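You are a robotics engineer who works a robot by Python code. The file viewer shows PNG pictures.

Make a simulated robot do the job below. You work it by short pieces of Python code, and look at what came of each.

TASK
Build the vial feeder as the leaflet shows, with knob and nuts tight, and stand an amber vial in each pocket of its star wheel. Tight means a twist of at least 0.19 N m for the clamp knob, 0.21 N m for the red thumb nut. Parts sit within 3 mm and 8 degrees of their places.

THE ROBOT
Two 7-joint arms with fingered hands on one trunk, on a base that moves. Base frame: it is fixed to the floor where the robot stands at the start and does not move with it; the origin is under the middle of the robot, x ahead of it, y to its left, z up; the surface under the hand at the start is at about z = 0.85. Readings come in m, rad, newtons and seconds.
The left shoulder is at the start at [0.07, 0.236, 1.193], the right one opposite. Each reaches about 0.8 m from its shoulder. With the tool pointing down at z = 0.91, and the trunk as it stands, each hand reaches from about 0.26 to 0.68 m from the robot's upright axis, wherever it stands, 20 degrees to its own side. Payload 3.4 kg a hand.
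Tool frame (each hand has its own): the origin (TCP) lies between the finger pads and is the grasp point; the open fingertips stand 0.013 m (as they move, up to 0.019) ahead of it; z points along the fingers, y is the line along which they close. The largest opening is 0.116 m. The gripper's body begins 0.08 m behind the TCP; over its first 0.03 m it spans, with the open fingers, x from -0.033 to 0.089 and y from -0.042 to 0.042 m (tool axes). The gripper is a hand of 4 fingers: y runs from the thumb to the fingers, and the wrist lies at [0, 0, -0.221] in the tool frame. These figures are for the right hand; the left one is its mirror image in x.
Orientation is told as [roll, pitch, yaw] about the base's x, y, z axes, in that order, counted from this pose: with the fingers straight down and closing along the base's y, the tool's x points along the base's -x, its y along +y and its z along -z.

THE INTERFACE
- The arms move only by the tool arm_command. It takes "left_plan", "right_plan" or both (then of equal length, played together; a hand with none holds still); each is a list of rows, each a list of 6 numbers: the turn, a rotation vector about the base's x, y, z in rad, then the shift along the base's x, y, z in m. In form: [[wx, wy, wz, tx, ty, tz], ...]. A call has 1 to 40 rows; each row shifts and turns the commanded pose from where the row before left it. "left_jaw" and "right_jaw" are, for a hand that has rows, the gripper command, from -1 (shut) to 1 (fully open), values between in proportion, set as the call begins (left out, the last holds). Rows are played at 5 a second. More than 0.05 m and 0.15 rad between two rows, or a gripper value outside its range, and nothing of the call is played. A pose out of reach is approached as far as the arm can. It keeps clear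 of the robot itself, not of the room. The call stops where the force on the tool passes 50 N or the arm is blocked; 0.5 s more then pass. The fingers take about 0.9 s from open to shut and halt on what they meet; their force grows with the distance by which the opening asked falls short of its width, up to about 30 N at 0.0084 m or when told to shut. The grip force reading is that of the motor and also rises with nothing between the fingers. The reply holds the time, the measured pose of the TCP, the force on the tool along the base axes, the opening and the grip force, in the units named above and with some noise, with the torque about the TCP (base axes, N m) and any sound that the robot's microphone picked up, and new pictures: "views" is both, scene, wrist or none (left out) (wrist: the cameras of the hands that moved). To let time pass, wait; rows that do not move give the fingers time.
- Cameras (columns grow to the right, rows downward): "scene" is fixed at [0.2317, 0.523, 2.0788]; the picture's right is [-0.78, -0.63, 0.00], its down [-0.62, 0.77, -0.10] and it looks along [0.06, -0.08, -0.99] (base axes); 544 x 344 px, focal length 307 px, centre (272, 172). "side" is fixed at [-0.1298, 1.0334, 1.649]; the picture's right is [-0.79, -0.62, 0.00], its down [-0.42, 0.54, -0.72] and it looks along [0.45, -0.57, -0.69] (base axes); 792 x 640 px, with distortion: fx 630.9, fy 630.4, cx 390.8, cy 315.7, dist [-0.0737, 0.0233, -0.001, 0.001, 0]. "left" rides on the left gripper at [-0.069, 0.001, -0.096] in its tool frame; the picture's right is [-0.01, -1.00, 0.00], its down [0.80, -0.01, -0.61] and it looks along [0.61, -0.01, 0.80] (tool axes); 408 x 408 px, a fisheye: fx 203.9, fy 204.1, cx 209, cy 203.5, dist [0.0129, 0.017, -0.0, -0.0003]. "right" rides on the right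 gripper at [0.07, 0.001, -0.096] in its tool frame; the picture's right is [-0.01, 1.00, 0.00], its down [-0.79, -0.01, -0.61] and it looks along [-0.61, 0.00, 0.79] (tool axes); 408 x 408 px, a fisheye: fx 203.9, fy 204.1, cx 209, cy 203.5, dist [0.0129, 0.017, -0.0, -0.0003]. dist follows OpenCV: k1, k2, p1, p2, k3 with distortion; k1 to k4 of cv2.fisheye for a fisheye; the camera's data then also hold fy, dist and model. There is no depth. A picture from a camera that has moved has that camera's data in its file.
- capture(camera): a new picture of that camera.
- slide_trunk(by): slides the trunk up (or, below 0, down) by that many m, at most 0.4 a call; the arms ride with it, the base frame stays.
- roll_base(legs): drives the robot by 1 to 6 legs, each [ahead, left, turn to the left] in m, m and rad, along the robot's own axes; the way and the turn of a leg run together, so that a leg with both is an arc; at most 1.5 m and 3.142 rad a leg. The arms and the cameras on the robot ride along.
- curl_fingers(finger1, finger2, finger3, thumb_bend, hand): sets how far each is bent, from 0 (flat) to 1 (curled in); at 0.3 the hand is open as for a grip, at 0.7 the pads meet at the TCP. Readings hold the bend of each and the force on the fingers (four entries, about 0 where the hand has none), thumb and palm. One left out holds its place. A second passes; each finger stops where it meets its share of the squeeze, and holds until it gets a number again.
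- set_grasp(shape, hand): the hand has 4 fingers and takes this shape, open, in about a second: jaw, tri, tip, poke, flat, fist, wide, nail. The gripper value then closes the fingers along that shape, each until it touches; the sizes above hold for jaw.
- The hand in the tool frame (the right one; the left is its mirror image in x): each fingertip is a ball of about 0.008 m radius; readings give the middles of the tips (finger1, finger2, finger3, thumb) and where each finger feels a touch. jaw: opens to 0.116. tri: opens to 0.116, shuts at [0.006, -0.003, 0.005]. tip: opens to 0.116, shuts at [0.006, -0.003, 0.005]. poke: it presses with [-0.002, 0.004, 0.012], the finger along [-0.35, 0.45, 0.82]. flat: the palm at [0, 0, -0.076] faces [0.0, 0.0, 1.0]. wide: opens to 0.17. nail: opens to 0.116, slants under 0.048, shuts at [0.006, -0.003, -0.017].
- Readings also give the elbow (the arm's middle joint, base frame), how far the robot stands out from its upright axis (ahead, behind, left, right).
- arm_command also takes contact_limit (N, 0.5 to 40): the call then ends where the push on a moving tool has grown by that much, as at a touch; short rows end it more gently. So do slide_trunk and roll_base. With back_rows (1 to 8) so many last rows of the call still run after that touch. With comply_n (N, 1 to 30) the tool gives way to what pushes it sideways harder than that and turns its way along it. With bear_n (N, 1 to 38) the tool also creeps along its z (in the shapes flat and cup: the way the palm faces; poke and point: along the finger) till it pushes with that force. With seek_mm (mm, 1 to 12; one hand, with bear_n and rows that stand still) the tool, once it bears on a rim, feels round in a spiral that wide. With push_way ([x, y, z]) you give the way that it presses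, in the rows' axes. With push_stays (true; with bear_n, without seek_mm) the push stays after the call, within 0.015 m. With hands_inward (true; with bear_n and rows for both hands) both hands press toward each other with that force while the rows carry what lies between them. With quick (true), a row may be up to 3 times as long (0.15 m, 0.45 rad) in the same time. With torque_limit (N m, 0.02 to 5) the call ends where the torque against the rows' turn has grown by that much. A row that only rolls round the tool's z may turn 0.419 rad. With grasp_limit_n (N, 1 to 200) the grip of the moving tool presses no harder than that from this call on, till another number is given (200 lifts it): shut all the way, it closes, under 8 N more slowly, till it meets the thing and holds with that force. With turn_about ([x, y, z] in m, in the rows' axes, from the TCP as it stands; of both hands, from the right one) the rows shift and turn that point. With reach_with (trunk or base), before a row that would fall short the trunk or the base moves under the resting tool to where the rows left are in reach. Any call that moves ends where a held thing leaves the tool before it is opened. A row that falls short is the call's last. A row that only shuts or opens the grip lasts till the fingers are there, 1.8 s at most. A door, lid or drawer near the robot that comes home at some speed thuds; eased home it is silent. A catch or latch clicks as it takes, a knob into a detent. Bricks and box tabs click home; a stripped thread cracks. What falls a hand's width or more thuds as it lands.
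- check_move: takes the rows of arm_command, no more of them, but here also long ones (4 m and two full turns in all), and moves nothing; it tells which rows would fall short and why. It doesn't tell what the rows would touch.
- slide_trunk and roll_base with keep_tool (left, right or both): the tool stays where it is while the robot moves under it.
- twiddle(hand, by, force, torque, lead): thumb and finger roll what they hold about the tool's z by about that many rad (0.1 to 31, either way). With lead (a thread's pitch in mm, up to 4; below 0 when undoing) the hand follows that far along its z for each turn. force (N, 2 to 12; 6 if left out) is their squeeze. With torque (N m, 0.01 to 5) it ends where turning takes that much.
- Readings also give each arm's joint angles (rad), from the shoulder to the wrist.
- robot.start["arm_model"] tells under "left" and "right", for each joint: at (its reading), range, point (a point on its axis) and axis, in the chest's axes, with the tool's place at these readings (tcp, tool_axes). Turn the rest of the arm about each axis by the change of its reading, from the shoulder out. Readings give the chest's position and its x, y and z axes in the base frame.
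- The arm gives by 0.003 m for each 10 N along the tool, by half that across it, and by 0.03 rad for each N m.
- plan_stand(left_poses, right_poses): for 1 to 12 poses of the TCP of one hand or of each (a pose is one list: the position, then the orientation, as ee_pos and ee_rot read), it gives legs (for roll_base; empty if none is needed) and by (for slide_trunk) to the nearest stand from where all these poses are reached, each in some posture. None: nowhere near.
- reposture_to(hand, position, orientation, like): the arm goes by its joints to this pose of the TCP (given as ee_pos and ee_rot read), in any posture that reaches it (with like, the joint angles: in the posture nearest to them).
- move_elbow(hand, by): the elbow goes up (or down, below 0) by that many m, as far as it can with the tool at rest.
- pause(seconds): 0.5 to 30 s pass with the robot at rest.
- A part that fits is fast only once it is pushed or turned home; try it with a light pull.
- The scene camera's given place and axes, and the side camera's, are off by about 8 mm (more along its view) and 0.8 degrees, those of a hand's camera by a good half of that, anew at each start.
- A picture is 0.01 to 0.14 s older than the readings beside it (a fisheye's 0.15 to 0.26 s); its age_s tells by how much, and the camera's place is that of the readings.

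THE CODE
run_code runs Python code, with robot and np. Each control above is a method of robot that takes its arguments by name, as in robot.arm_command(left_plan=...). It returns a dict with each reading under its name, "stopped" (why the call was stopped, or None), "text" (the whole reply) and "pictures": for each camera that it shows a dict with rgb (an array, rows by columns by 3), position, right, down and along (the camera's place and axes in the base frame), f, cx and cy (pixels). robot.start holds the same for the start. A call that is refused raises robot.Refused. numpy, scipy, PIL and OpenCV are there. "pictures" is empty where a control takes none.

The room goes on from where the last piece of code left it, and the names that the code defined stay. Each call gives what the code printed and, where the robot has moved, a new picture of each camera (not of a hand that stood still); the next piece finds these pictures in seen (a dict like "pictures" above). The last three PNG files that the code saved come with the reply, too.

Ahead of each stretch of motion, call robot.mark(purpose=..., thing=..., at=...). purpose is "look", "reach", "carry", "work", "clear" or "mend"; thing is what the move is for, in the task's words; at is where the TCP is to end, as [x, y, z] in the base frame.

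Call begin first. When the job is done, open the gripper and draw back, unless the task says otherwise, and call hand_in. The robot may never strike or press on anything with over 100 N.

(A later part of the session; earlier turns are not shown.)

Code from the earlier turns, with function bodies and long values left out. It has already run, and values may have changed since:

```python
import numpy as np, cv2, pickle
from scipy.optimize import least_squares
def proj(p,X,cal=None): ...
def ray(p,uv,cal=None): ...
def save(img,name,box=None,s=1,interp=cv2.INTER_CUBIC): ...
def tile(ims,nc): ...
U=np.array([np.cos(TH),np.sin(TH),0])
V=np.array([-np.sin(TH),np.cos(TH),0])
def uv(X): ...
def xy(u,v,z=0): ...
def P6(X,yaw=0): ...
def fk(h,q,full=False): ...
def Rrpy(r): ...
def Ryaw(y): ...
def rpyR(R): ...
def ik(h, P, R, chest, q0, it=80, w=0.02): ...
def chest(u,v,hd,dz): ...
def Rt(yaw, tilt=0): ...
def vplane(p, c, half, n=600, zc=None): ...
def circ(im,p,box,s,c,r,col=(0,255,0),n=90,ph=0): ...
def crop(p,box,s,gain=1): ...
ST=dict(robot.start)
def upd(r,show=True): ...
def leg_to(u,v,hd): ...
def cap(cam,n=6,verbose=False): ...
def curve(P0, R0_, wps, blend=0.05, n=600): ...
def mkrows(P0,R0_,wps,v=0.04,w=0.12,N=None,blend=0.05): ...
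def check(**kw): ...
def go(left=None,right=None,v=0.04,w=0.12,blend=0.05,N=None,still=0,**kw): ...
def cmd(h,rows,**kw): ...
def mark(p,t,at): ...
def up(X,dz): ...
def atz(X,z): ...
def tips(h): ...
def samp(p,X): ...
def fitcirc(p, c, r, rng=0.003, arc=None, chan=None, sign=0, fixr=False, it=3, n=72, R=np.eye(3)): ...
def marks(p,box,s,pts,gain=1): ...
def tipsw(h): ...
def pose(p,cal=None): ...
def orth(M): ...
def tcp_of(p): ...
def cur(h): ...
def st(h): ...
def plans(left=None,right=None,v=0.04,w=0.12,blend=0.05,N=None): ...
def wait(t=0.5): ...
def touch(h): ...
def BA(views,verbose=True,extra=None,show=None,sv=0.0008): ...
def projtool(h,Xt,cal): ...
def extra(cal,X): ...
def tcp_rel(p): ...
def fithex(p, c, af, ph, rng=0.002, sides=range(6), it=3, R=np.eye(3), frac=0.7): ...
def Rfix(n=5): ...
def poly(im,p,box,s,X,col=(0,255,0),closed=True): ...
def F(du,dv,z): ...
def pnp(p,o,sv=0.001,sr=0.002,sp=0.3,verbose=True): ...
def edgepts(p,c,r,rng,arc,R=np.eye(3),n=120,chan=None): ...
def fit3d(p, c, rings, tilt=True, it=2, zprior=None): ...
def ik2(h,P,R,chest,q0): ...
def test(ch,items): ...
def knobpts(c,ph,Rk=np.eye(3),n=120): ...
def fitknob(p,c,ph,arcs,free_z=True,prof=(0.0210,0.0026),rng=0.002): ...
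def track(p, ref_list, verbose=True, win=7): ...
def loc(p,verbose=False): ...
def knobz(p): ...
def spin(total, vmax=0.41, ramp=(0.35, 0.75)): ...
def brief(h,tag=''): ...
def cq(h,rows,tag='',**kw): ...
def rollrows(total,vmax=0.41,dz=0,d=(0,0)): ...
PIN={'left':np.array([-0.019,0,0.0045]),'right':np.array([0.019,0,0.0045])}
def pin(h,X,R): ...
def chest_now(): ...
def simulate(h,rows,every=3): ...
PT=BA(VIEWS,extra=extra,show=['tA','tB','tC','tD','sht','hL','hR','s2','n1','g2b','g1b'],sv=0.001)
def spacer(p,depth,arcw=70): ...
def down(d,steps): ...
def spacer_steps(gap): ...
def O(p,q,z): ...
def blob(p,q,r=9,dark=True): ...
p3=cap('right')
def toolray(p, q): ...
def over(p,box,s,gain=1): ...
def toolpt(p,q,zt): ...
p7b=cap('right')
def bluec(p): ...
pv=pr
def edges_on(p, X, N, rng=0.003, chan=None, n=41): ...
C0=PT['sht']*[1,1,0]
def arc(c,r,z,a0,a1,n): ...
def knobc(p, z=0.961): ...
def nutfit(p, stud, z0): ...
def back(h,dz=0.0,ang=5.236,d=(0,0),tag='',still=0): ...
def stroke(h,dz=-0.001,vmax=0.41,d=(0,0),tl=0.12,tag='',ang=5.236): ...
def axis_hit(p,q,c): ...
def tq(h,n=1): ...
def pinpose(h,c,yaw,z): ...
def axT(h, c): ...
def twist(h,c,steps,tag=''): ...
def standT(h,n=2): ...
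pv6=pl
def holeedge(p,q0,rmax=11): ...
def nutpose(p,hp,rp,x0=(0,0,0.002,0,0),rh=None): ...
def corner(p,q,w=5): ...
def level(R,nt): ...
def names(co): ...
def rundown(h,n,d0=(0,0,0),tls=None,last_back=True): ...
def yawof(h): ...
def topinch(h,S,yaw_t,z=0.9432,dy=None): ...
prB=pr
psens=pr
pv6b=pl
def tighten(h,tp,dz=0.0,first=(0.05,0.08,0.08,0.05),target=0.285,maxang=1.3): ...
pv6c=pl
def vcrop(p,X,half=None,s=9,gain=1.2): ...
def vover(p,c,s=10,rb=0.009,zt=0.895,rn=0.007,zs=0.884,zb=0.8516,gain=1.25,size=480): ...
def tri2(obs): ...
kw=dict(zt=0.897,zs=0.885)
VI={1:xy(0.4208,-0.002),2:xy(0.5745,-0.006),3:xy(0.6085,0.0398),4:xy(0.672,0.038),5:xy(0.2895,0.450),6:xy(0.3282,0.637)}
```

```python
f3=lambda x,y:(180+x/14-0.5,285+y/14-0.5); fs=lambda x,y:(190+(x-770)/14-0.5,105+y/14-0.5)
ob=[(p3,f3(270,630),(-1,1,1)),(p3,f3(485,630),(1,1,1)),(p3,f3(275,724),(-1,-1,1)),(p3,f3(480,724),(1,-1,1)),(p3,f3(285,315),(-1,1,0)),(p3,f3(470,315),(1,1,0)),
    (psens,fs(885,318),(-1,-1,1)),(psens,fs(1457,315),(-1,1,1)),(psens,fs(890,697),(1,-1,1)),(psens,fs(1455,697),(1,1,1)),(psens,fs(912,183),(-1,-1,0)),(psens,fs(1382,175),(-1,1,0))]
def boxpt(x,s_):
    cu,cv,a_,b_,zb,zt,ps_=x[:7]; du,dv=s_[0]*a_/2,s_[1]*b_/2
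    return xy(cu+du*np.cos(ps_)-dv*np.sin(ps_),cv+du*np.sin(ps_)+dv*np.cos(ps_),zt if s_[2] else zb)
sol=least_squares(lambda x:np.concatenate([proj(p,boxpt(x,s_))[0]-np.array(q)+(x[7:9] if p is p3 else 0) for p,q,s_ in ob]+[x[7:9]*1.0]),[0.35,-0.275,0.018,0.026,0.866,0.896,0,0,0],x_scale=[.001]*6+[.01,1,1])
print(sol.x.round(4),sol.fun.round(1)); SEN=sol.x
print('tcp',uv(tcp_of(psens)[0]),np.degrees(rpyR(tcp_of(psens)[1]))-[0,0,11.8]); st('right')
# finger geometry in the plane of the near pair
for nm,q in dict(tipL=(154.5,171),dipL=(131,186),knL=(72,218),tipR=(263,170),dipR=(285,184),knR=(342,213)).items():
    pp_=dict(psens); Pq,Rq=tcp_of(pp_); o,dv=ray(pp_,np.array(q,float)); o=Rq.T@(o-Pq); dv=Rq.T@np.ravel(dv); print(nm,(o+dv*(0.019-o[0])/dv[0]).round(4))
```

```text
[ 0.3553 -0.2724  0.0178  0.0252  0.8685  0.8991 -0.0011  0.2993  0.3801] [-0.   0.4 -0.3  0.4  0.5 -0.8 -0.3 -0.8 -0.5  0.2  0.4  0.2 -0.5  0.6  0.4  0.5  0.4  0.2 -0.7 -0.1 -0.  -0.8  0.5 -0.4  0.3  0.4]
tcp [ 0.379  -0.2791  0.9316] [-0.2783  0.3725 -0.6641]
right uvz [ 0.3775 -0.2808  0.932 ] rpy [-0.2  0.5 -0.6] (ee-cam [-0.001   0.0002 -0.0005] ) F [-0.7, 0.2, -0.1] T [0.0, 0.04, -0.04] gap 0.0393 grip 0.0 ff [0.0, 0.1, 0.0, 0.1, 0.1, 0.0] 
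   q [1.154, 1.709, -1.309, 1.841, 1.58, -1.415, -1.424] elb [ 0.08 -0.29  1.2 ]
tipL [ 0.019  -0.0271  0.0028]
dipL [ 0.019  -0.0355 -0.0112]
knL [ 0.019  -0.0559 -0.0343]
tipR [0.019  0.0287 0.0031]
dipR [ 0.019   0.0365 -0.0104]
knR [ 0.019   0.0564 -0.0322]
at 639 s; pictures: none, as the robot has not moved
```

```python
def handballs(h,gp,gi):
    sx=1 if h=='right' else -1; B=[]
    for x,g in ((0.019*sx,gp),(-0.019*sx,gi)):
        for s_ in (1,-1):
            y=g/2+0.008
            pts=[np.array([x,s_*y,0.004]),np.array([x,s_*(y+0.009),-0.011]),np.array([x,s_*(y+0.031),-0.033]),np.array([x,s_*0.033,-0.08])]; rs=[0.008,0.009,0.012,0.012]
            for i in range(3):
                for t in (0,0.33,0.66): B.append((pts[i]*(1-t)+pts[i+1]*t,rs[i]*(1-t)+rs[i+1]*t))
            B.append((np.array([x,s_*(y+0.003),0.0115]),0.002))
    for x in (0.045,0.06,0.075): B.append((np.array([x*sx,0,-0.097]),0.018))
    for z in (-0.105,-0.14,-0.18): B.append((np.array([0,0,z]),0.045))
    return np.array([b[0] for b in B]),np.array([b[1] for b in B])
def cyld(X,c,r,zt):
    dr=np.linalg.norm(X[:,:2]-c[:2],axis=1)-r; dz=X[:,2]-zt
    return np.where((dr>0)&(dz>0),np.hypot(dr,dz),np.maximum(dr,dz))
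def leafd(X):
    w=np.c_[X@U,X@V,X[:,2]]; a=np.array([0.61,0.857]); b=np.array([0.76,1.117]); t=np.clip(((w[:,[0,2]]-a)@(b-a))/((b-a)@(b-a)),0,1)
    dp=np.linalg.norm(w[:,[0,2]]-(a+t[:,None]*(b-a)),axis=1); behind=(w[:,0]-a[0])*(b-a)[1]-(w[:,2]-a[1])*(b-a)[0]>0
    dp=np.where(behind&(w[:,2]<1.117),0,dp); dv_=np.maximum(0,np.maximum(0.094-w[:,1],w[:,1]-0.515)); return np.hypot(dp,dv_)
PK={a:C0+xy(0.0725*np.cos(np.radians(a)),0.0725*np.sin(np.radians(a))) for a in (30,90,150,-30,-90,-150)}
FIX=[(PT['t'+k_],0.014,0.9415) for k_ in 'ABCD']+[(C0,0.023,0.961),(xy(0.539,0.191),0.0115,0.9445),(xy(0.539,0.203),0.0115,0.9445)]
def clear(h,c,z,yaw,obst,gaps=((0.024,0.024),(0.011,-0.006))):
    X,R=pinpose(h,c,yaw,z); m=1
    for gp,gi in gaps:
        B,rs=handballs(h,gp,gi); W_=X+B@R.T
        for o in obst: m=min(m,(cyld(W_,*o)-rs).min())
        m=min(m,(leafd(W_)-rs).min())
    return m
Y=np.arange(-180,180,15)
print('yaw  ',Y.tolist())
for a in PK:
    obst=FIX+[(PK[b_],0.009,0.95) for b_ in PK if b_!=a]
    print('R pk',a,[int(clear('right',PK[a],0.9495,y,obst)*1000) for y in Y])
for i in VI:
    obst=[(VI[j],0.009,0.8965) for j in VI if j>i or i>4 and j!=i]+[(C0,0.119,0.928),(PT['tA'],0.014,0.9415),(PT['tB'],0.014,0.9415)]
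    print('R v',i,[int(clear('right',VI[i],0.896,y,obst,((0.03,0.03),(0.011,-0.006)))*1000) for y in Y])
print(O(cap('side'),(518,393),0.0))
```

```text
yaw   [-180, -165, -150, -135, -120, -105, -90, -75, -60, -45, -30, -15, 0, 15, 30, 45, 60, 75, 90, 105, 120, 135, 150, 165]
R pk 30 [-6, 0, 3, 0, -6, -6, -2, 0, -4, 0, 0, -1, -3, 0, -5, -5, -5, -5, -5, -5, -3, 4, -2, -6]
R pk 90 [4, 5, -2, -6, -6, 0, 3, 0, -6, -6, -2, 5, 4, 5, 11, 13, 19, 23, 27, 23, 19, 13, 11, 5]
R pk 150 [3, 1, 2, 4, 4, 5, -2, -6, -6, 0, 3, 0, -6, -6, -2, 4, -3, -5, -5, -5, -5, -5, -5, 0]
R pk -30 [-6, -6, -2, 4, -3, -5, -5, -5, -5, -5, -5, 0, -4, -2, 0, 0, -5, 0, -2, -6, -6, 0, 3, 0]
R pk -90 [4, 5, 11, 13, 19, 23, 27, 23, 19, 13, 11, 5, 4, 5, -2, -6, -6, 0, 3, 0, -6, -6, -2, 5]
R pk -150 [3, 0, -5, -5, -5, -5, -5, -5, -3, 4, -2, -6, -6, 0, 3, 0, -6, -6, -2, 5, 4, 4, 1, 1]
R v 1 [15, 18, 25, 36, 49, 52, 51, 52, 46, 33, 23, 16, 15, 7, 3, 4, 13, 25, 33, 22, 10, 3, 3, 9]
R v 2 [20, 27, 35, 39, 40, 35, 28, 21, 14, 10, 10, 11, 1, -5, -2, 1, 1, -1, -6, 0, 10, 10, 10, 13]
R v 3 [23, 27, 19, 19, 21, 15, 13, 16, 8, 0, 1, 0, -7, 0, 0, 1, 10, 11, 4, -8, 1, 4, 3, 13]
R v 4 [-9, -8, -1, -1, -10, -15, -3, 8, 17, 5, -2, -8, -10, -12, -12, -12, -10, -4, -3, -6, -12, -12, -12, -10]
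R v 5 [110, 104, 102, 94, 90, 91, 98, 110, 119, 108, 97, 91, 90, 96, 102, 105, 111, 122, 119, 113, 110, 108, 112, 120]
R v 6 [116, 109, 109, 115, 126, 135, 131, 119, 110, 108, 112, 120, 121, 127, 137, 149, 143, 140, 141, 147, 142, 131, 123, 120]
[ 0.3005 -0.3682  0.    ]
at 639 s; pictures: none, as the robot has not moved
```

```python
def vpose(h,c,z,yaw,tilt=20):
    R=Rt(yaw,-tilt if h=='right' else tilt); return c*[1,1,0]+[0,0,z]-R@PIN[h],R
def clear2(h,c,z,yaw,obst,tilt=20,gaps=((0.024,0.024),(0.011,-0.006)),up_=(0,)):
    X,R=vpose(h,c,z,yaw,tilt); m=1
    for gp,gi in gaps:
      for u_ in up_:
        B,rs=handballs(h,gp,gi); W_=X+B@R.T+[0,0,u_]
        for o in obst: m=min(m,(cyld(W_,*o)-rs).min())
        m=min(m,(leafd(W_)-rs).min())
    return m
SH={'left':xy(0.09,0.457,1.195),'right':xy(0.09,-0.014,1.195)}
def wd(h,X,R): return np.linalg.norm(X-0.221*R[:,2]-SH[h])
print('yaw  ',Y.tolist())
for a in PK:
    obst=FIX+[(PK[b_],0.009,0.95) for b_ in PK if b_!=a]
    print('R pk',a,[int(clear2('right',PK[a],0.9455,y,obst)*1000) for y in Y])
for i in (1,2,3,4):
    obst=[(VI[j],0.009,0.8965) for j in VI if j>i]+[(C0,0.119,0.928),(PT['tA'],0.014,0.9415),(PT['tB'],0.014,0.9415)]
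    for tl in ((20,) if i<4 else (20,25,30)):
        print('R v',i,tl,[int(clear2('right',VI[i],0.892,y,obst,tl,((0.03,0.03),(0.011,-0.006)),(0,0.02,0.04,0.06))*1000) for y in Y])
        print('   reach',[int(wd('right',*vpose('right',VI[i],0.892,y,tl))*1000) for y in Y])
print('L v5 reach',[int(wd('left',*vpose('left',VI[5],0.892,y))*1000) for y in Y])
print('L v6 reach',[int(wd('left',*vpose('left',VI[6],0.892,y))*1000) for y in Y])
```

```text
yaw   [-180, -165, -150, -135, -120, -105, -90, -75, -60, -45, -30, -15, 0, 15, 30, 45, 60, 75, 90, 105, 120, 135, 150, 165]
R pk 30 [0, 3, 6, 3, 0, 2, 7, 7, 3, 2, 2, 1, 3, 6, 8, 8, 8, 8, 4, 2, 3, 4, 2, 1]
R pk 90 [3, 9, 7, 2, 0, 3, 6, 3, 0, 2, 7, 9, 3, 2, 4, 11, 21, 19, 22, 19, 21, 11, 4, 2]
R pk 150 [3, 1, 2, 2, 3, 9, 7, 2, 0, 3, 6, 3, 0, 1, 2, 5, 3, 2, 4, 8, 8, 8, 8, 7]
R pk -30 [0, 1, 2, 5, 3, 2, 4, 8, 8, 8, 8, 7, 3, 1, 2, 2, 3, 7, 7, 2, 0, 3, 6, 3]
R pk -90 [3, 2, 4, 11, 21, 19, 22, 19, 21, 11, 4, 2, 3, 9, 7, 2, 0, 3, 6, 3, 0, 2, 7, 9]
R pk -150 [3, 7, 8, 8, 8, 8, 4, 2, 3, 4, 2, 1, 0, 3, 6, 3, 0, 2, 7, 9, 3, 2, 2, 1]
R v 1 20 [14, 13, 17, 25, 23, 22, 22, 22, 24, 23, 15, 13, 16, 13, 14, 19, 28, 33, 37, 32, 26, 17, 13, 14]
   reach [399, 398, 393, 385, 375, 362, 348, 333, 319, 305, 294, 287, 284, 286, 292, 302, 315, 329, 344, 359, 372, 383, 391, 397]
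R v 2 20 [14, 22, 29, 32, 36, 30, 23, 15, 10, 8, 11, 16, 8, 1, 3, 7, 7, 4, 0, 7, 15, 12, 8, 9]
   reach [550, 548, 543, 535, 524, 511, 496, 481, 466, 453, 442, 436, 433, 435, 441, 451, 464, 479, 494, 509, 522, 534, 542, 548]
R v 3 20 [13, 13, -7, -14, 1, 12, 14, 13, 4, 1, 7, 2, 7, 11, 6, 9, 16, 17, 11, 6, 2, 11, 2, 2]
   reach [586, 586, 582, 574, 564, 551, 537, 522, 507, 493, 482, 474, 470, 470, 475, 484, 496, 510, 525, 540, 554, 566, 576, 583]
R v 4 20 [-9, -11, -9, -18, -18, -18, -16, -1, 2, -3, -9, -11, -9, -12, -12, -5, 2, 7, 12, 7, -2, -10, -12, -12]
   reach [648, 648, 644, 636, 626, 613, 598, 583, 568, 554, 543, 535, 532, 532, 537, 546, 558, 572, 588, 603, 617, 629, 639, 645]
R v 4 25 [-9, -12, -18, -25, -22, -18, -18, -8, -1, -5, -10, -12, -9, -12, -12, -3, 4, 8, 13, 8, 0, -7, -12, -12]
   reach [668, 667, 662, 652, 638, 622, 603, 583, 563, 545, 530, 519, 514, 515, 522, 534, 550, 569, 589, 609, 627, 643, 656, 664]
R v 4 30 [-9, -12, -26, -41, -34, -26, -21, -13, -5, -8, -12, -12, -9, -11, -8, 0, 8, 10, 15, 10, 4, -4, -9, -11]
   reach [687, 686, 680, 668, 651, 631, 608, 583, 559, 536, 517, 504, 498, 499, 508, 523, 543, 567, 591, 616, 638, 657, 672, 682]
L v5 reach [163, 167, 174, 185, 198, 212, 226, 239, 251, 260, 267, 271, 272, 270, 265, 258, 248, 236, 222, 208, 194, 182, 172, 165]
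L v6 reach [267, 258, 254, 254, 259, 268, 280, 294, 308, 323, 337, 348, 357, 364, 367, 367, 363, 357, 348, 336, 322, 308, 293, 279]
at 639 s; pictures: none, as the robot has not moved
```

```python
def rectfit(p,cu,cv,z,ps_=0.0,a_=0.0178,b_=0.0252,sides=(1,1,1,1),rng=0.003,chan=(1,0,-1)):
    # fit centre/yaw of the sensor's top face from edge points (far edge, and both sides; near edge by brightness)
    for it in range(3):
        eu=xy(np.cos(ps_),np.sin(ps_)); ev=xy(-np.sin(ps_),np.cos(ps_)); c=xy(cu,cv,z); A=[];B=[]
        for k_,(nn,tt,half,ln) in enumerate(((eu,ev,a_/2,b_),(-eu,ev,a_/2,b_),(ev,eu,b_/2,a_),(-ev,eu,b_/2,a_))):
            if not sides[k_]: continue
            ts_=np.linspace(-0.33,0.33,7)*ln; X=np.array([c+half*nn+t*tt for t in ts_])
            q,s_,G=edges_on(p,X,[nn]*7,rng=rng,chan=chan)
            for t,ss,x_ in zip(ts_,s_,X):
                rr=x_-c; A.append([nn@U,nn@V,np.cross(rr,nn)[2],k_<2,k_>=2]); B.append(ss)
        A=np.array(A,float);B=np.array(B); A=np.vstack([A,[0,0,0,0.3,0],[0,0,0,0,0.3]]); B=np.r_[B,0,0]
        d=np.linalg.lstsq(A,B,rcond=None)[0]; cu+=d[0];cv+=d[1];ps_+=d[2]
    print('centre',round(cu,4),round(cv,4),'yaw',np.degrees(ps_).round(2),'size err',d[3:].round(4),'rms',np.std(A@d-B).round(5))
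    return cu,cv,ps_
pr=cap('right'); cu,cv,ps_=rectfit(pr,0.3553,-0.2724,0.899); rectfit(psens,0.3553,-0.2724,0.899)
P,R=tcp_of(pr); print(uv(P))
box=(185,100,255,170); im=crop(pr,box,12); poly(im,pr,box,12,[boxpt([cu,cv,0.0178,0.0252,0.8685,0.899,ps_],s_) for s_ in ((-1,-1,1),(-1,1,1),(1,1,1),(1,-1,1))]); save(im,'a.png')
WL=[(cur('left')[0]+[0,0,0.04],cur('left')[1],0.015),(xy(0.385,0.35,1.0),Rt(-10,8)),vpose('left',VI[6],0.975,-75),vpose('left',VI[6],0.927,-75)]
check(left=WL+[vpose('left',VI[6],0.892,-75)]); simulate('left',plans(left=WL)['left_plan'],3)
```

```text
centre 0.3539 -0.2733 yaw 0.31 size err [0.     0.0001] rms 0.00013
centre 0.3549 -0.2723 yaw 0.3 size err [-0.0001 -0.0001] rms 0.00014
[ 0.3775 -0.2808  0.932 ]
28 rows; every row is in reach
left fingertips at the last pose, as now bent (base frame): [[0.207, 0.698, 0.892], [0.18, 0.723, 0.908], [0.17, 0.718, 0.908], [0.174, 0.682, 0.892]]
0 tcp [0.338 0.106 0.952] wr [0.34  0.106 1.173] elb [0.36 0.41 1.19] q [ 1.56 -0.04 -1.62  1.67 -1.58  1.52  0.98] 0.0
3 tcp [0.348 0.155 0.986] wr [0.355 0.156 1.207] elb [0.36 0.46 1.2 ] q [ 1.6   0.14 -1.55  1.82 -1.5   1.58  0.75] 0.0
6 tcp [0.361 0.224 0.991] wr [0.377 0.224 1.212] elb [0.35 0.53 1.2 ] q [ 1.59  0.39 -1.53  1.96 -1.46  1.6   0.36] 0.0
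9 tcp [0.374 0.292 0.996] wr [0.398 0.29  1.216] elb [0.33 0.59 1.2 ] q [ 1.6   0.62 -1.52  2.04 -1.41  1.64 -0.07] 0.0
12 tcp [0.38  0.362 0.999] wr [0.411 0.354 1.218] elb [0.29 0.63 1.2 ] q [ 1.61  0.84 -1.53  2.09 -1.39  1.69 -0.51] 0.0
15 tcp [0.368 0.433 0.996] wr [0.404 0.408 1.213] elb [0.25 0.67 1.2 ] q [ 1.62  1.04 -1.56  2.17 -1.41  1.77 -0.9 ] 0.0
18 tcp [0.354 0.503 0.993] wr [0.389 0.461 1.207] elb [0.2 0.7 1.2] q [ 1.63  1.25 -1.59  2.25 -1.49  1.84 -1.32] 0.0
21 tcp [0.34  0.574 0.989] wr [0.369 0.515 1.201] elb [0.15 0.72 1.2 ] q [ 1.63  1.47 -1.61  2.3  -1.63  1.88 -1.78] 0.0
24 tcp [0.326 0.643 0.974] wr [0.345 0.57  1.182] elb [0.08 0.73 1.19] q [ 1.6   1.7  -1.64  2.32 -1.82  1.82 -2.27] 0.0
26 tcp [0.324 0.653 0.938] wr [0.344 0.58  1.146] elb [0.08 0.73 1.19] q [ 1.54  1.71 -1.71  2.3  -1.91  1.71 -2.27] 0.0
at 639 s; pictures: scene, side, a.png
```

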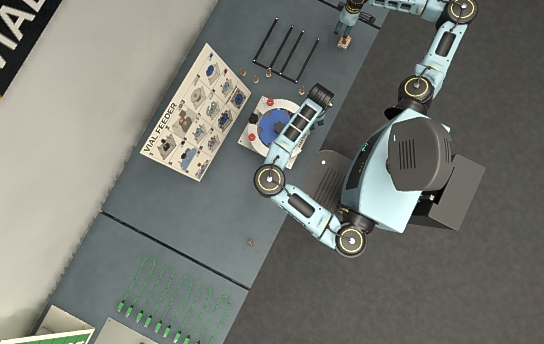

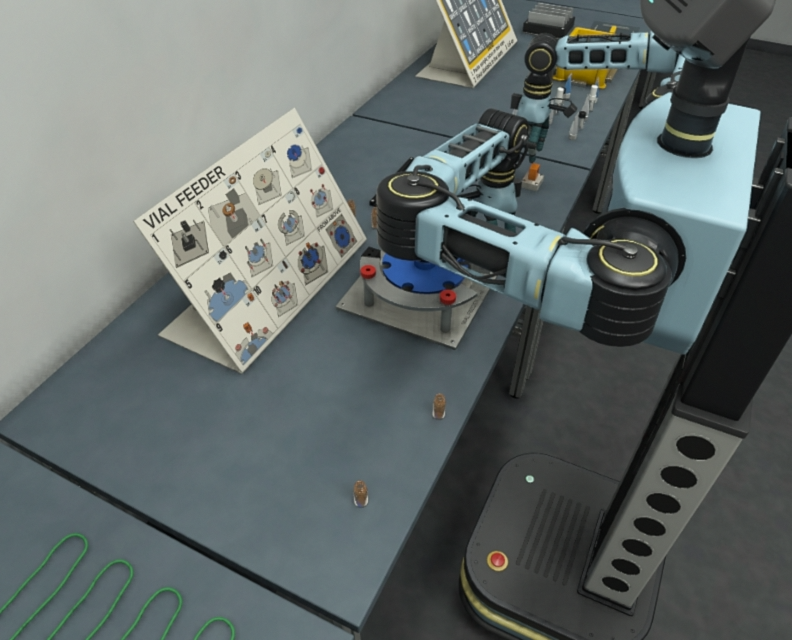

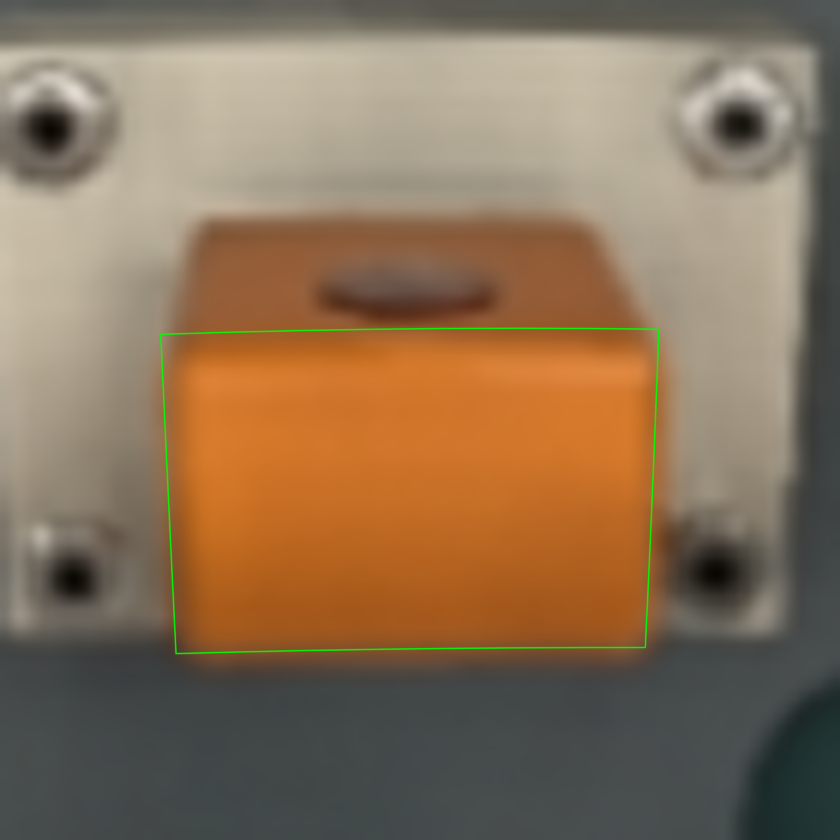

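```python
import inspect
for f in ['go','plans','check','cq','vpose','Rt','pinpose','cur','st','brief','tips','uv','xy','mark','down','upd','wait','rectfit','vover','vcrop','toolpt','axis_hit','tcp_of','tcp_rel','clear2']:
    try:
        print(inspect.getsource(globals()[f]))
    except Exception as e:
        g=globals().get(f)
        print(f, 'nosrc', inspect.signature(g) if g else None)
print(PIN)
st('left'); st('right')
```

```text
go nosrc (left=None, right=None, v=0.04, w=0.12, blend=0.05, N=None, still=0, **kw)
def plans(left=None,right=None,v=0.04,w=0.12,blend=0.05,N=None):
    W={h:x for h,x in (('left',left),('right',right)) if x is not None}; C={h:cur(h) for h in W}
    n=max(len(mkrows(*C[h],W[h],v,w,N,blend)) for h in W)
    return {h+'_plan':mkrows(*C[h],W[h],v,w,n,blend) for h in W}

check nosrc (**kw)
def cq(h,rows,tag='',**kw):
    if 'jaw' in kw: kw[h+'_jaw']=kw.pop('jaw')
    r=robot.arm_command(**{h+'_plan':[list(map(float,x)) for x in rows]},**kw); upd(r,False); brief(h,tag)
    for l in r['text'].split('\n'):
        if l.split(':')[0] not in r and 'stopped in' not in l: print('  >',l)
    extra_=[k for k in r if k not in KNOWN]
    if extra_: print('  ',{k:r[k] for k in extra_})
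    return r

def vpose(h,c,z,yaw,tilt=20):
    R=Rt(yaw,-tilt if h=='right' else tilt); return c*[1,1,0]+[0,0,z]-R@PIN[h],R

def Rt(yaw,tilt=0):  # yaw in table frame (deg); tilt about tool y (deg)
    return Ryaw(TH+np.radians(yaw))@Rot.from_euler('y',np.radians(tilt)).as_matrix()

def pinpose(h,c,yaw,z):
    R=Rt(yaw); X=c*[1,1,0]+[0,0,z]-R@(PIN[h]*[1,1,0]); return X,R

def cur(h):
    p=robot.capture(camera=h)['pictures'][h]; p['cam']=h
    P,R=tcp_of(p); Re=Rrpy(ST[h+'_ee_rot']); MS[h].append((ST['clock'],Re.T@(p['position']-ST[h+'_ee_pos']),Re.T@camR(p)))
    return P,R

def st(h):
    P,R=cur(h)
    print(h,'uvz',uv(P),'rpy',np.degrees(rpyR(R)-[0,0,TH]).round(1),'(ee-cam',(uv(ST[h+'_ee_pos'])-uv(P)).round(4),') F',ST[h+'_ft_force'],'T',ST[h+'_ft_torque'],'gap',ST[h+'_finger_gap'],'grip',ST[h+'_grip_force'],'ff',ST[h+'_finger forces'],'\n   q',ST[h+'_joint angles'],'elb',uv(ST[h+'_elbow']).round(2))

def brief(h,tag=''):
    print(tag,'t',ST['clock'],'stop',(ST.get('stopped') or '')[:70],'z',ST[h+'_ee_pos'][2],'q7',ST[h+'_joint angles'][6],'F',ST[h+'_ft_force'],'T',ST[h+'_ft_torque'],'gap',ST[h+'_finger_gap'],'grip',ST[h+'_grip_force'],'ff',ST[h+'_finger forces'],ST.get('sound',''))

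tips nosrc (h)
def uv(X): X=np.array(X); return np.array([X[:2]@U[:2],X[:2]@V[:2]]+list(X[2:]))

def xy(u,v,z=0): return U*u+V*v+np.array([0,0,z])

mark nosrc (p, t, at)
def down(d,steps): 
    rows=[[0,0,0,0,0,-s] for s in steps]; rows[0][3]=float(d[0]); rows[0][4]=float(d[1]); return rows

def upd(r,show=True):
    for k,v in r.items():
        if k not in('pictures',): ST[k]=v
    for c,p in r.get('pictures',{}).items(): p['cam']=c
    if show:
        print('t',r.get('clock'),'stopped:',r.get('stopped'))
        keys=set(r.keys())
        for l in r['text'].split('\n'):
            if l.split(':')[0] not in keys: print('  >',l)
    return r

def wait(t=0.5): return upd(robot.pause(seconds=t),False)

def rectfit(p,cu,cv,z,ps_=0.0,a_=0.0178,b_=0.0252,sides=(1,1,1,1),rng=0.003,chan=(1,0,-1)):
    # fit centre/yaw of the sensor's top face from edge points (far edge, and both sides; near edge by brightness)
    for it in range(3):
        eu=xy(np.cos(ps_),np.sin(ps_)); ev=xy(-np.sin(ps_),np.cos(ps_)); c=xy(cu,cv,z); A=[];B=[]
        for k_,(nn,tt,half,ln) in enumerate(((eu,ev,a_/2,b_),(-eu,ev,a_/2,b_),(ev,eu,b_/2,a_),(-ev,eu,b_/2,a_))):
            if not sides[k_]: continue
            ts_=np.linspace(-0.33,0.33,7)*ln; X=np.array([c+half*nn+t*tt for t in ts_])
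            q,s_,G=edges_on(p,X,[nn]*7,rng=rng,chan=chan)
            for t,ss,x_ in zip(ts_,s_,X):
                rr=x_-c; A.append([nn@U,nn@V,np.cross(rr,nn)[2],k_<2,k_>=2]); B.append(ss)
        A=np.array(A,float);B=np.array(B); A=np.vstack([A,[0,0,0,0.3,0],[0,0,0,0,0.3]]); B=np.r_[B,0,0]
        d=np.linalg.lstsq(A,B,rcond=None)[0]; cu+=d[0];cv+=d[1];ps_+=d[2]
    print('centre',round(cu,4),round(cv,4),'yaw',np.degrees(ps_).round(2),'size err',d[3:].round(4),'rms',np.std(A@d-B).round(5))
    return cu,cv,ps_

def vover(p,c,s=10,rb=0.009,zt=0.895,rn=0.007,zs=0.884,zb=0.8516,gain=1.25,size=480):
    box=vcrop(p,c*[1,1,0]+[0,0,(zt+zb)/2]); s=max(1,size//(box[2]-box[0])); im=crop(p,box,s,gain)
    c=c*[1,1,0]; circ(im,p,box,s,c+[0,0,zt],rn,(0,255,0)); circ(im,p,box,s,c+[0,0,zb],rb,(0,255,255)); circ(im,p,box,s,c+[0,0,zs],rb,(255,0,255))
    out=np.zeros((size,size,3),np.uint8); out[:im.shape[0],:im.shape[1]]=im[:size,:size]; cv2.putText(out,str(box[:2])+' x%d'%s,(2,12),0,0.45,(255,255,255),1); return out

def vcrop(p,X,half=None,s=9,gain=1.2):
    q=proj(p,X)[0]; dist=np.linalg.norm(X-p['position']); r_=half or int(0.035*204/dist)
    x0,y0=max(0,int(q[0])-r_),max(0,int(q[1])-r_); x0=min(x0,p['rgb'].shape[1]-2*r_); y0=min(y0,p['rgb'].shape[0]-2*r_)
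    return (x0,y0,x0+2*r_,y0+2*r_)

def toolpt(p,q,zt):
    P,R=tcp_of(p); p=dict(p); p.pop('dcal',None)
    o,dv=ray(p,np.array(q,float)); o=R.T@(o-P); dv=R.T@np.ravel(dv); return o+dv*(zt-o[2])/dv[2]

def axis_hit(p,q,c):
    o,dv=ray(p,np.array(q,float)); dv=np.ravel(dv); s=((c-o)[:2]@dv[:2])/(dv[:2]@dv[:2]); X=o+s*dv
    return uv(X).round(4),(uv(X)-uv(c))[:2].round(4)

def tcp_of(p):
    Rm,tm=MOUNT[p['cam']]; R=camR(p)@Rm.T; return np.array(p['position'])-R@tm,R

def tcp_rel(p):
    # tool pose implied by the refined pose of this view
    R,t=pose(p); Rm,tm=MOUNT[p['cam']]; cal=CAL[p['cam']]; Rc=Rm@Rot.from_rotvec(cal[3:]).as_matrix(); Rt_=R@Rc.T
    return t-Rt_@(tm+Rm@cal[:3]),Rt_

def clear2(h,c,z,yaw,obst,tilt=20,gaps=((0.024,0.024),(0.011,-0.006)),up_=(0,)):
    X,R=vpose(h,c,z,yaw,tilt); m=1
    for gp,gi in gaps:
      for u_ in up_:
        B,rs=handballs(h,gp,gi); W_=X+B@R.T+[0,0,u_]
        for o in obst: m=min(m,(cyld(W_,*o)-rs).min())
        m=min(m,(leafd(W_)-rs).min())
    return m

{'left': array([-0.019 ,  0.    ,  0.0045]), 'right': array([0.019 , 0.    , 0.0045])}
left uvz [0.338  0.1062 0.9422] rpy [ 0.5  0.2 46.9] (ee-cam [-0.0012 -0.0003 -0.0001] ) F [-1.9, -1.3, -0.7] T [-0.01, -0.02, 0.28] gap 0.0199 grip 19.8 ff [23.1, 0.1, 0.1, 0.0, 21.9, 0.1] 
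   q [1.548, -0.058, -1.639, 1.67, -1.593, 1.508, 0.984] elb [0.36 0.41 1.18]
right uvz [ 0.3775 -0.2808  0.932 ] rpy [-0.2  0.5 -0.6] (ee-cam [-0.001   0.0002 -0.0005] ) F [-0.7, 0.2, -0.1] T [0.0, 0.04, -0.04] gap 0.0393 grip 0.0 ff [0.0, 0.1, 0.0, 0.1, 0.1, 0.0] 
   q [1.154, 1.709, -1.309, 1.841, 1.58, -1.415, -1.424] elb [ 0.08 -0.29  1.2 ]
at 639 s; pictures: none, as the robot has not moved
```

```python
P,R=cur('left')
mark('clear','red thumb nut',P+[0,0,0.04])
r=cq('left',[[0,0,0,0,0,0],[0,0,0,0,0,0.001]],'open',jaw=-0.42)
st('left')
P,R=cur('left')
WL=[(P+[0,0,0.04],R,0.015),(xy(0.385,0.35,1.0),Rt(-10,8)),vpose('left',VI[6],0.975,-75),vpose('left',VI[6],0.927,-75)]
Pr,Rr=cur('right')
WR=[(xy(0.3729,-0.2733,0.921),Rt(0.3),0.004),(xy(0.3729,-0.2733,0.8975),Rt(0.3))]
pl=plans(left=WL,right=WR)
print(len(pl['left_plan']))
print(robot.check_move(**pl)['text'])
```

```text
open t 640.1 stop  z 0.9444 q7 0.976 F [0.8, -0.2, 0.0] T [0.0, -0.02, -0.01] gap 0.0345 grip 0.0 ff [0.1, 0.0, 0.1, 0.1, 0.1, 0.0] 
left uvz [0.3386 0.1075 0.9434] rpy [ 0.4  0.1 46.5] (ee-cam [-0.0012 -0.0013  0.001 ] ) F [0.8, -0.2, 0.0] T [0.0, -0.02, -0.01] gap 0.0345 grip 0.0 ff [0.1, 0.0, 0.1, 0.1, 0.1, 0.0] 
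   q [1.55, -0.058, -1.635, 1.672, -1.592, 1.51, 0.976] elb [0.36 0.41 1.18]
27
every row is in reach
left fingertips at the last pose, as now bent (base frame): [[0.213, 0.7, 0.925], [0.196, 0.731, 0.939], [0.153, 0.71, 0.94], [0.168, 0.677, 0.927]]
right fingertips at the last pose, as now bent (base frame): [[0.397, -0.167, 0.892], [0.434, -0.159, 0.892], [0.446, -0.214, 0.892], [0.409, -0.222, 0.892]]
at 640 s; pictures: scene, left, side
```

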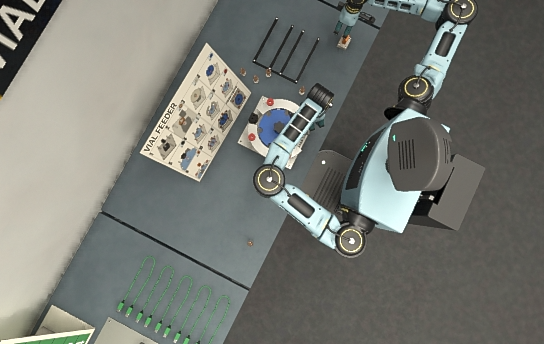

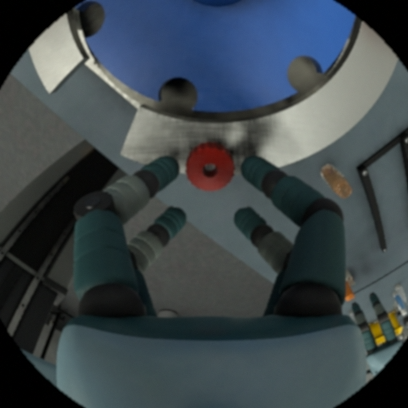

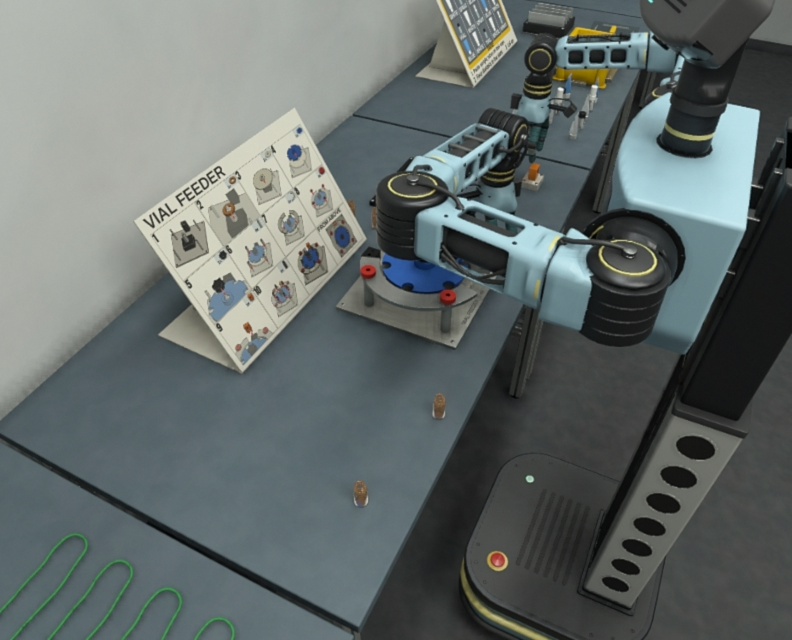

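```python
mark('reach','orange sensor (right hand), amber vial (left hand)',WR[-1][0])
r=go(left=WL,right=WR,still=2)
st('left'); st('right')
pr=cap('right'); pl_=cap('left')
cu,cv_,ps_=rectfit(pr,0.3539,-0.2733,0.899)
P,R=tcp_of(pr); print('pinch',uv(P+R@PIN['right']))
save(crop(pr,(140,110,280,250),6,1.3),'a.png')
save(vover(pl_,VI[6],zt=0.8965,zs=0.885),'b.png')
P,R=tcp_of(pl_); print('L pinch',uv(P+R@PIN['left']), uv(VI[6]))
```

```text
t 646.5 stopped: None
left uvz [0.3227 0.6508 0.9377] rpy [ -0.5  20.1 -75.3] (ee-cam [ 0.0004  0.0002 -0.0008] ) F [-0.6, 0.1, -0.1] T [0.02, 0.01, 0.0] gap 0.0347 grip 0.0 ff [0.0, 0.0, 0.1, 0.0, 0.0, 0.0] 
   q [1.351, 1.695, -1.534, 2.314, -1.887, 1.695, -2.244] elb [0.09 0.73 1.19]
right uvz [ 0.3748 -0.2722  0.8976] rpy [-0.3 -0.1  0.2] (ee-cam [-0.0005 -0.0002 -0.0006] ) F [-0.8, 0.0, -0.5] T [0.04, 0.0, -0.01] gap 0.0393 grip 0.0 ff [0.0, 0.0, 0.0, 0.1, 0.0, 0.0] 
   q [1.096, 1.703, -1.365, 1.859, 1.55, -1.297, -1.415] elb [ 0.08 -0.29  1.2 ]
left uvz [0.3227 0.6508 0.9377] rpy [ -0.5  20.1 -75.3] (ee-cam [ 0.0004  0.0002 -0.0008] ) F [-0.6, 0.1, -0.1] T [0.02, 0.01, 0.0] gap 0.0347 grip 0.0 ff [0.0, 0.0, 0.1, 0.0, 0.0, 0.0] 
   q [1.351, 1.695, -1.534, 2.314, -1.887, 1.695, -2.244] elb [0.09 0.73 1.19]
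right uvz [ 0.3748 -0.2722  0.8976] rpy [-0.3 -0.1  0.2] (ee-cam [-0.0005 -0.0002 -0.0006] ) F [-0.8, 0.0, -0.5] T [0.04, 0.0, -0.01] gap 0.0393 grip 0.0 ff [0.0, 0.0, 0.0, 0.1, 0.0, 0.0] 
   q [1.096, 1.703, -1.365, 1.859, 1.55, -1.297, -1.415] elb [ 0.08 -0.29  1.2 ]
centre 0.3553 -0.2734 yaw 0.09 size err [ 0.0004 -0.    ] rms 0.00043
pinch [ 0.3558 -0.2723  0.893 ]
L pinch [0.3268 0.6351 0.927 ] [0.3282 0.637  0.    ]
at 647 s; pictures: scene, right, left, side, a.png, b.png
```

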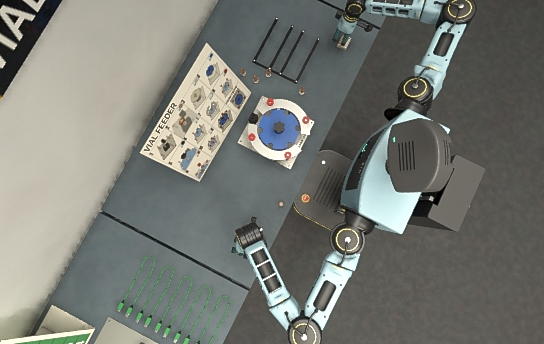

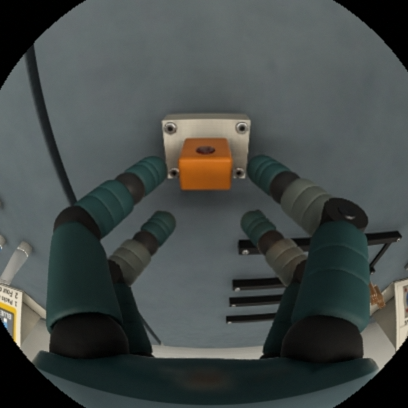

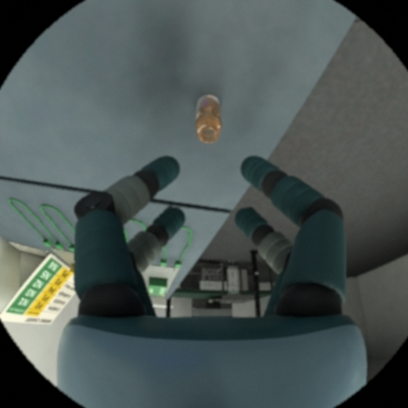

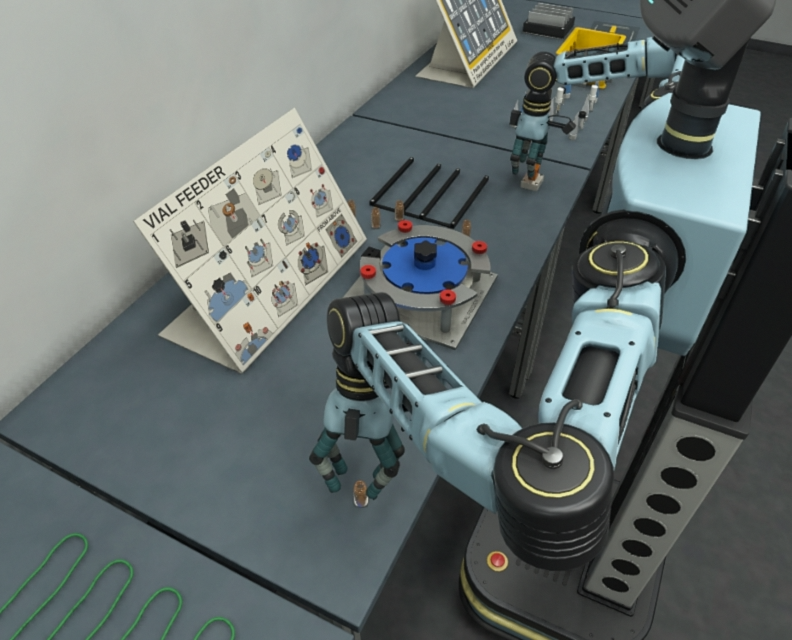

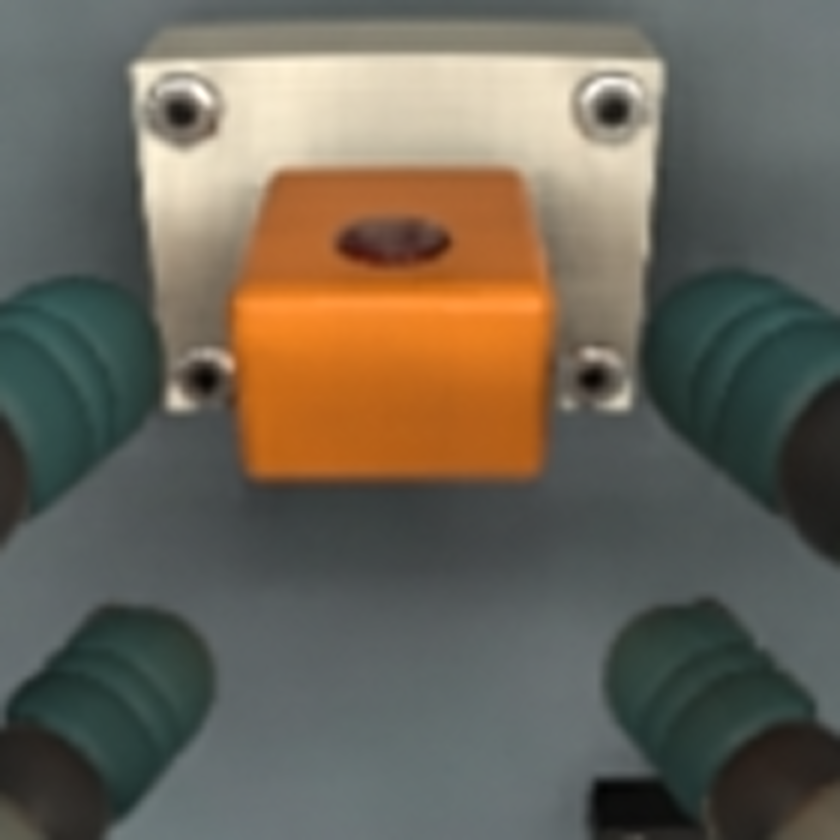

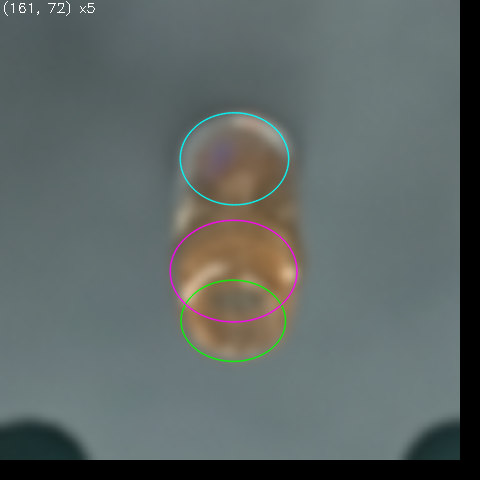

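```python
d=xy(-0.0005,-0.0010)
mark('reach','orange sensor',P*0+tcp_of(pr)[0]+d+[0,0,-0.001])
r=cq('right',[[0,0,0,d[0],d[1],-0.001],[0]*6,[0]*6,[0]*6,[0]*6],'pinch',jaw=-0.8,grasp_limit_n=20)
st('right'); tips('right'); print(ST['right_touch'] if 'right_touch' in ST else [k for k in ST])
pr=cap('right')
cu,cv_,ps_=rectfit(pr,0.3553,-0.2734,0.899,sides=(1,1,0,0))
P,R=tcp_of(pr); print('pinch',uv(P+R@PIN['right']))
save(crop(pr,(140,110,280,250),6,1.3),'a.png')
```

```text
pinch t 647.6 stop  z 0.8952 q7 -1.419 F [0.4, 0.6, 1.0] T [0.02, 0.0, 0.0] gap 0.0198 grip 20.1 ff [19.3, 0.1, 0.0, 0.0, 19.0, 0.0] 
right uvz [ 0.3733 -0.2733  0.8956] rpy [-0.3 -0.1  0.2] (ee-cam [-0.0002  0.     -0.0004] ) F [0.4, 0.6, 1.0] T [0.02, 0.0, 0.0] gap 0.0198 grip 20.1 ff [19.3, 0.1, 0.0, 0.0, 19.0, 0.0] 
   q [1.093, 1.705, -1.368, 1.857, 1.55, -1.29, -1.419] elb [ 0.08 -0.29  1.2 ]
[[0.0194, 0.0145, 0.0053], None, None, [0.0171, -0.0123, 0.0043]]
centre 0.3539 -0.2734 yaw 0.98 size err [0.0004 0.    ] rms 0.00066
pinch [ 0.3543 -0.2734  0.8911]
at 648 s; pictures: scene, right, side, a.png
```

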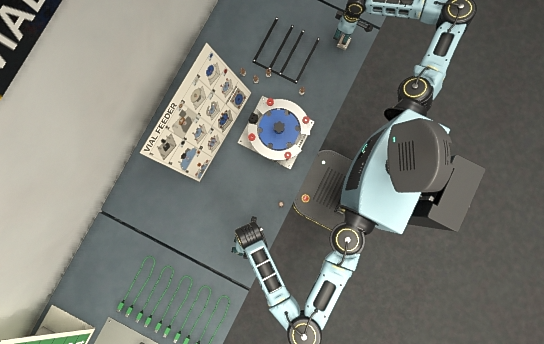

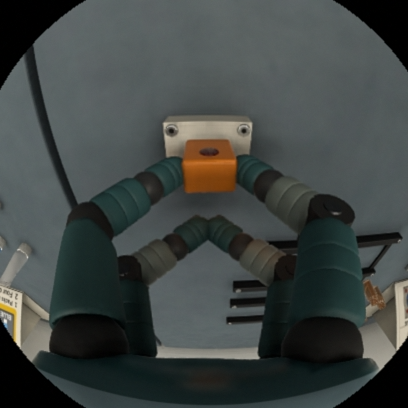

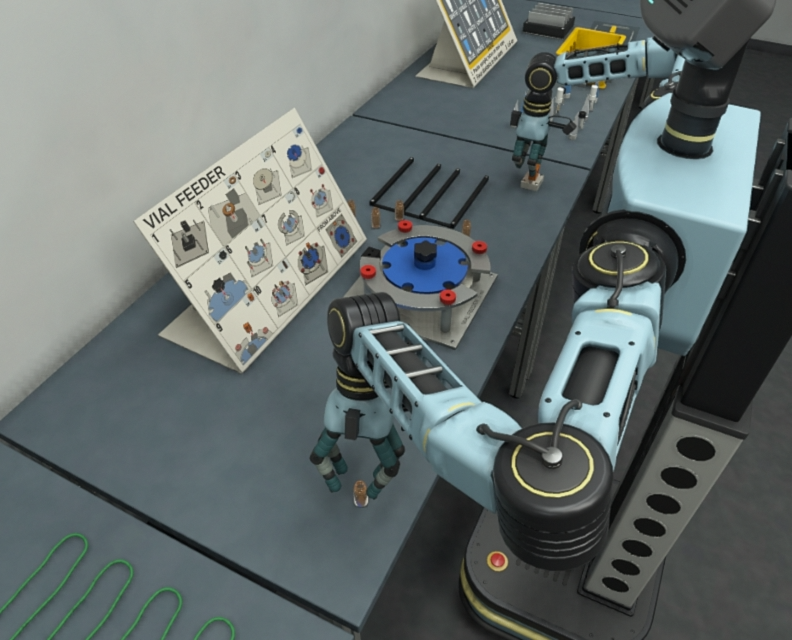

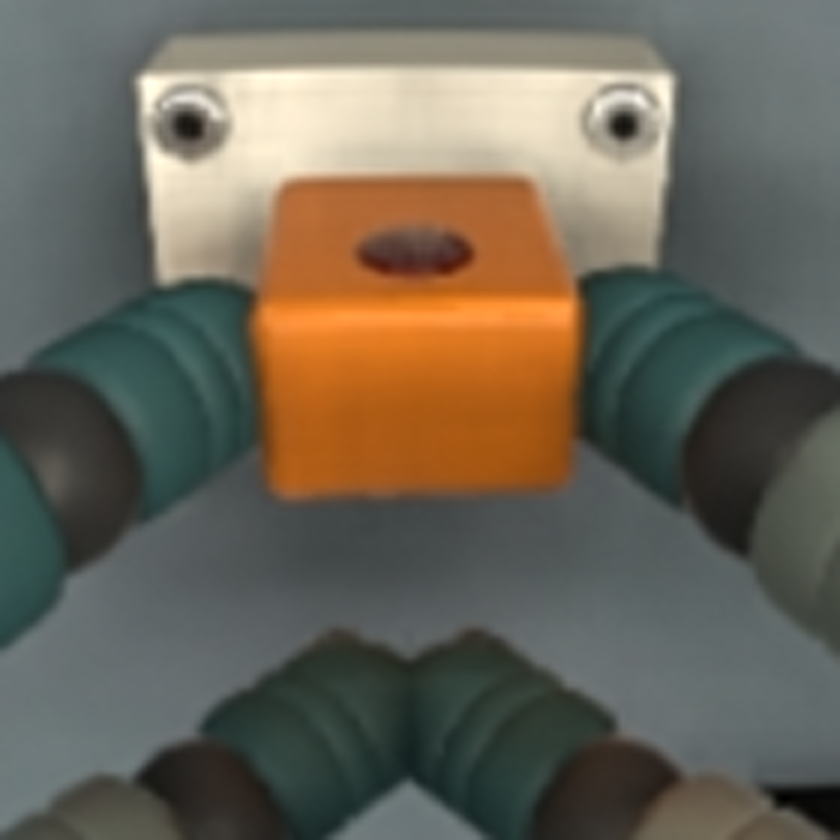

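```python
psn0=pr
P,R=cur('right')
mark('carry','orange sensor',P+[0,0,0.04])
rows=[[0,0,0,0,0,s] for s in (0.002,0.003,0.004,0.005,0.005,0.005,0.005,0.005,0.005)]+[[0]*6]*2
r=cq('right',rows,'lift',contact_limit=15)
st('right'); tips('right')
pr=cap('right'); psn1=pr
P,R=tcp_of(pr); print('pinch',uv(P+R@PIN['right']))
save(crop(pr,(140,70,280,210),6,1.3),'a.png')
ps=cap('side'); save(crop(ps,(500,130,570,200),12,1.2),'b.png')
```

```text
lift t 650.0 stop  z 0.9358 q7 -1.426 F [0.5, -0.7, 0.7] T [-0.03, 0.0, 0.02] gap 0.0202 grip 20.1 ff [19.3, 0.1, 0.0, 0.0, 19.4, 0.1] 
right uvz [ 0.3741 -0.273   0.9355] rpy [-0.2 -0.1  0.3] (ee-cam [-0.0014 -0.0005  0.0003] ) F [0.5, -0.7, 0.7] T [-0.03, 0.0, 0.02] gap 0.0202 grip 20.1 ff [19.3, 0.1, 0.0, 0.0, 19.4, 0.1] 
   q [1.133, 1.738, -1.29, 1.883, 1.588, -1.401, -1.426] elb [ 0.07 -0.29  1.21]
pinch [ 0.3552 -0.2732  0.9309]
at 650 s; pictures: scene, right, side, a.png, b.png
```

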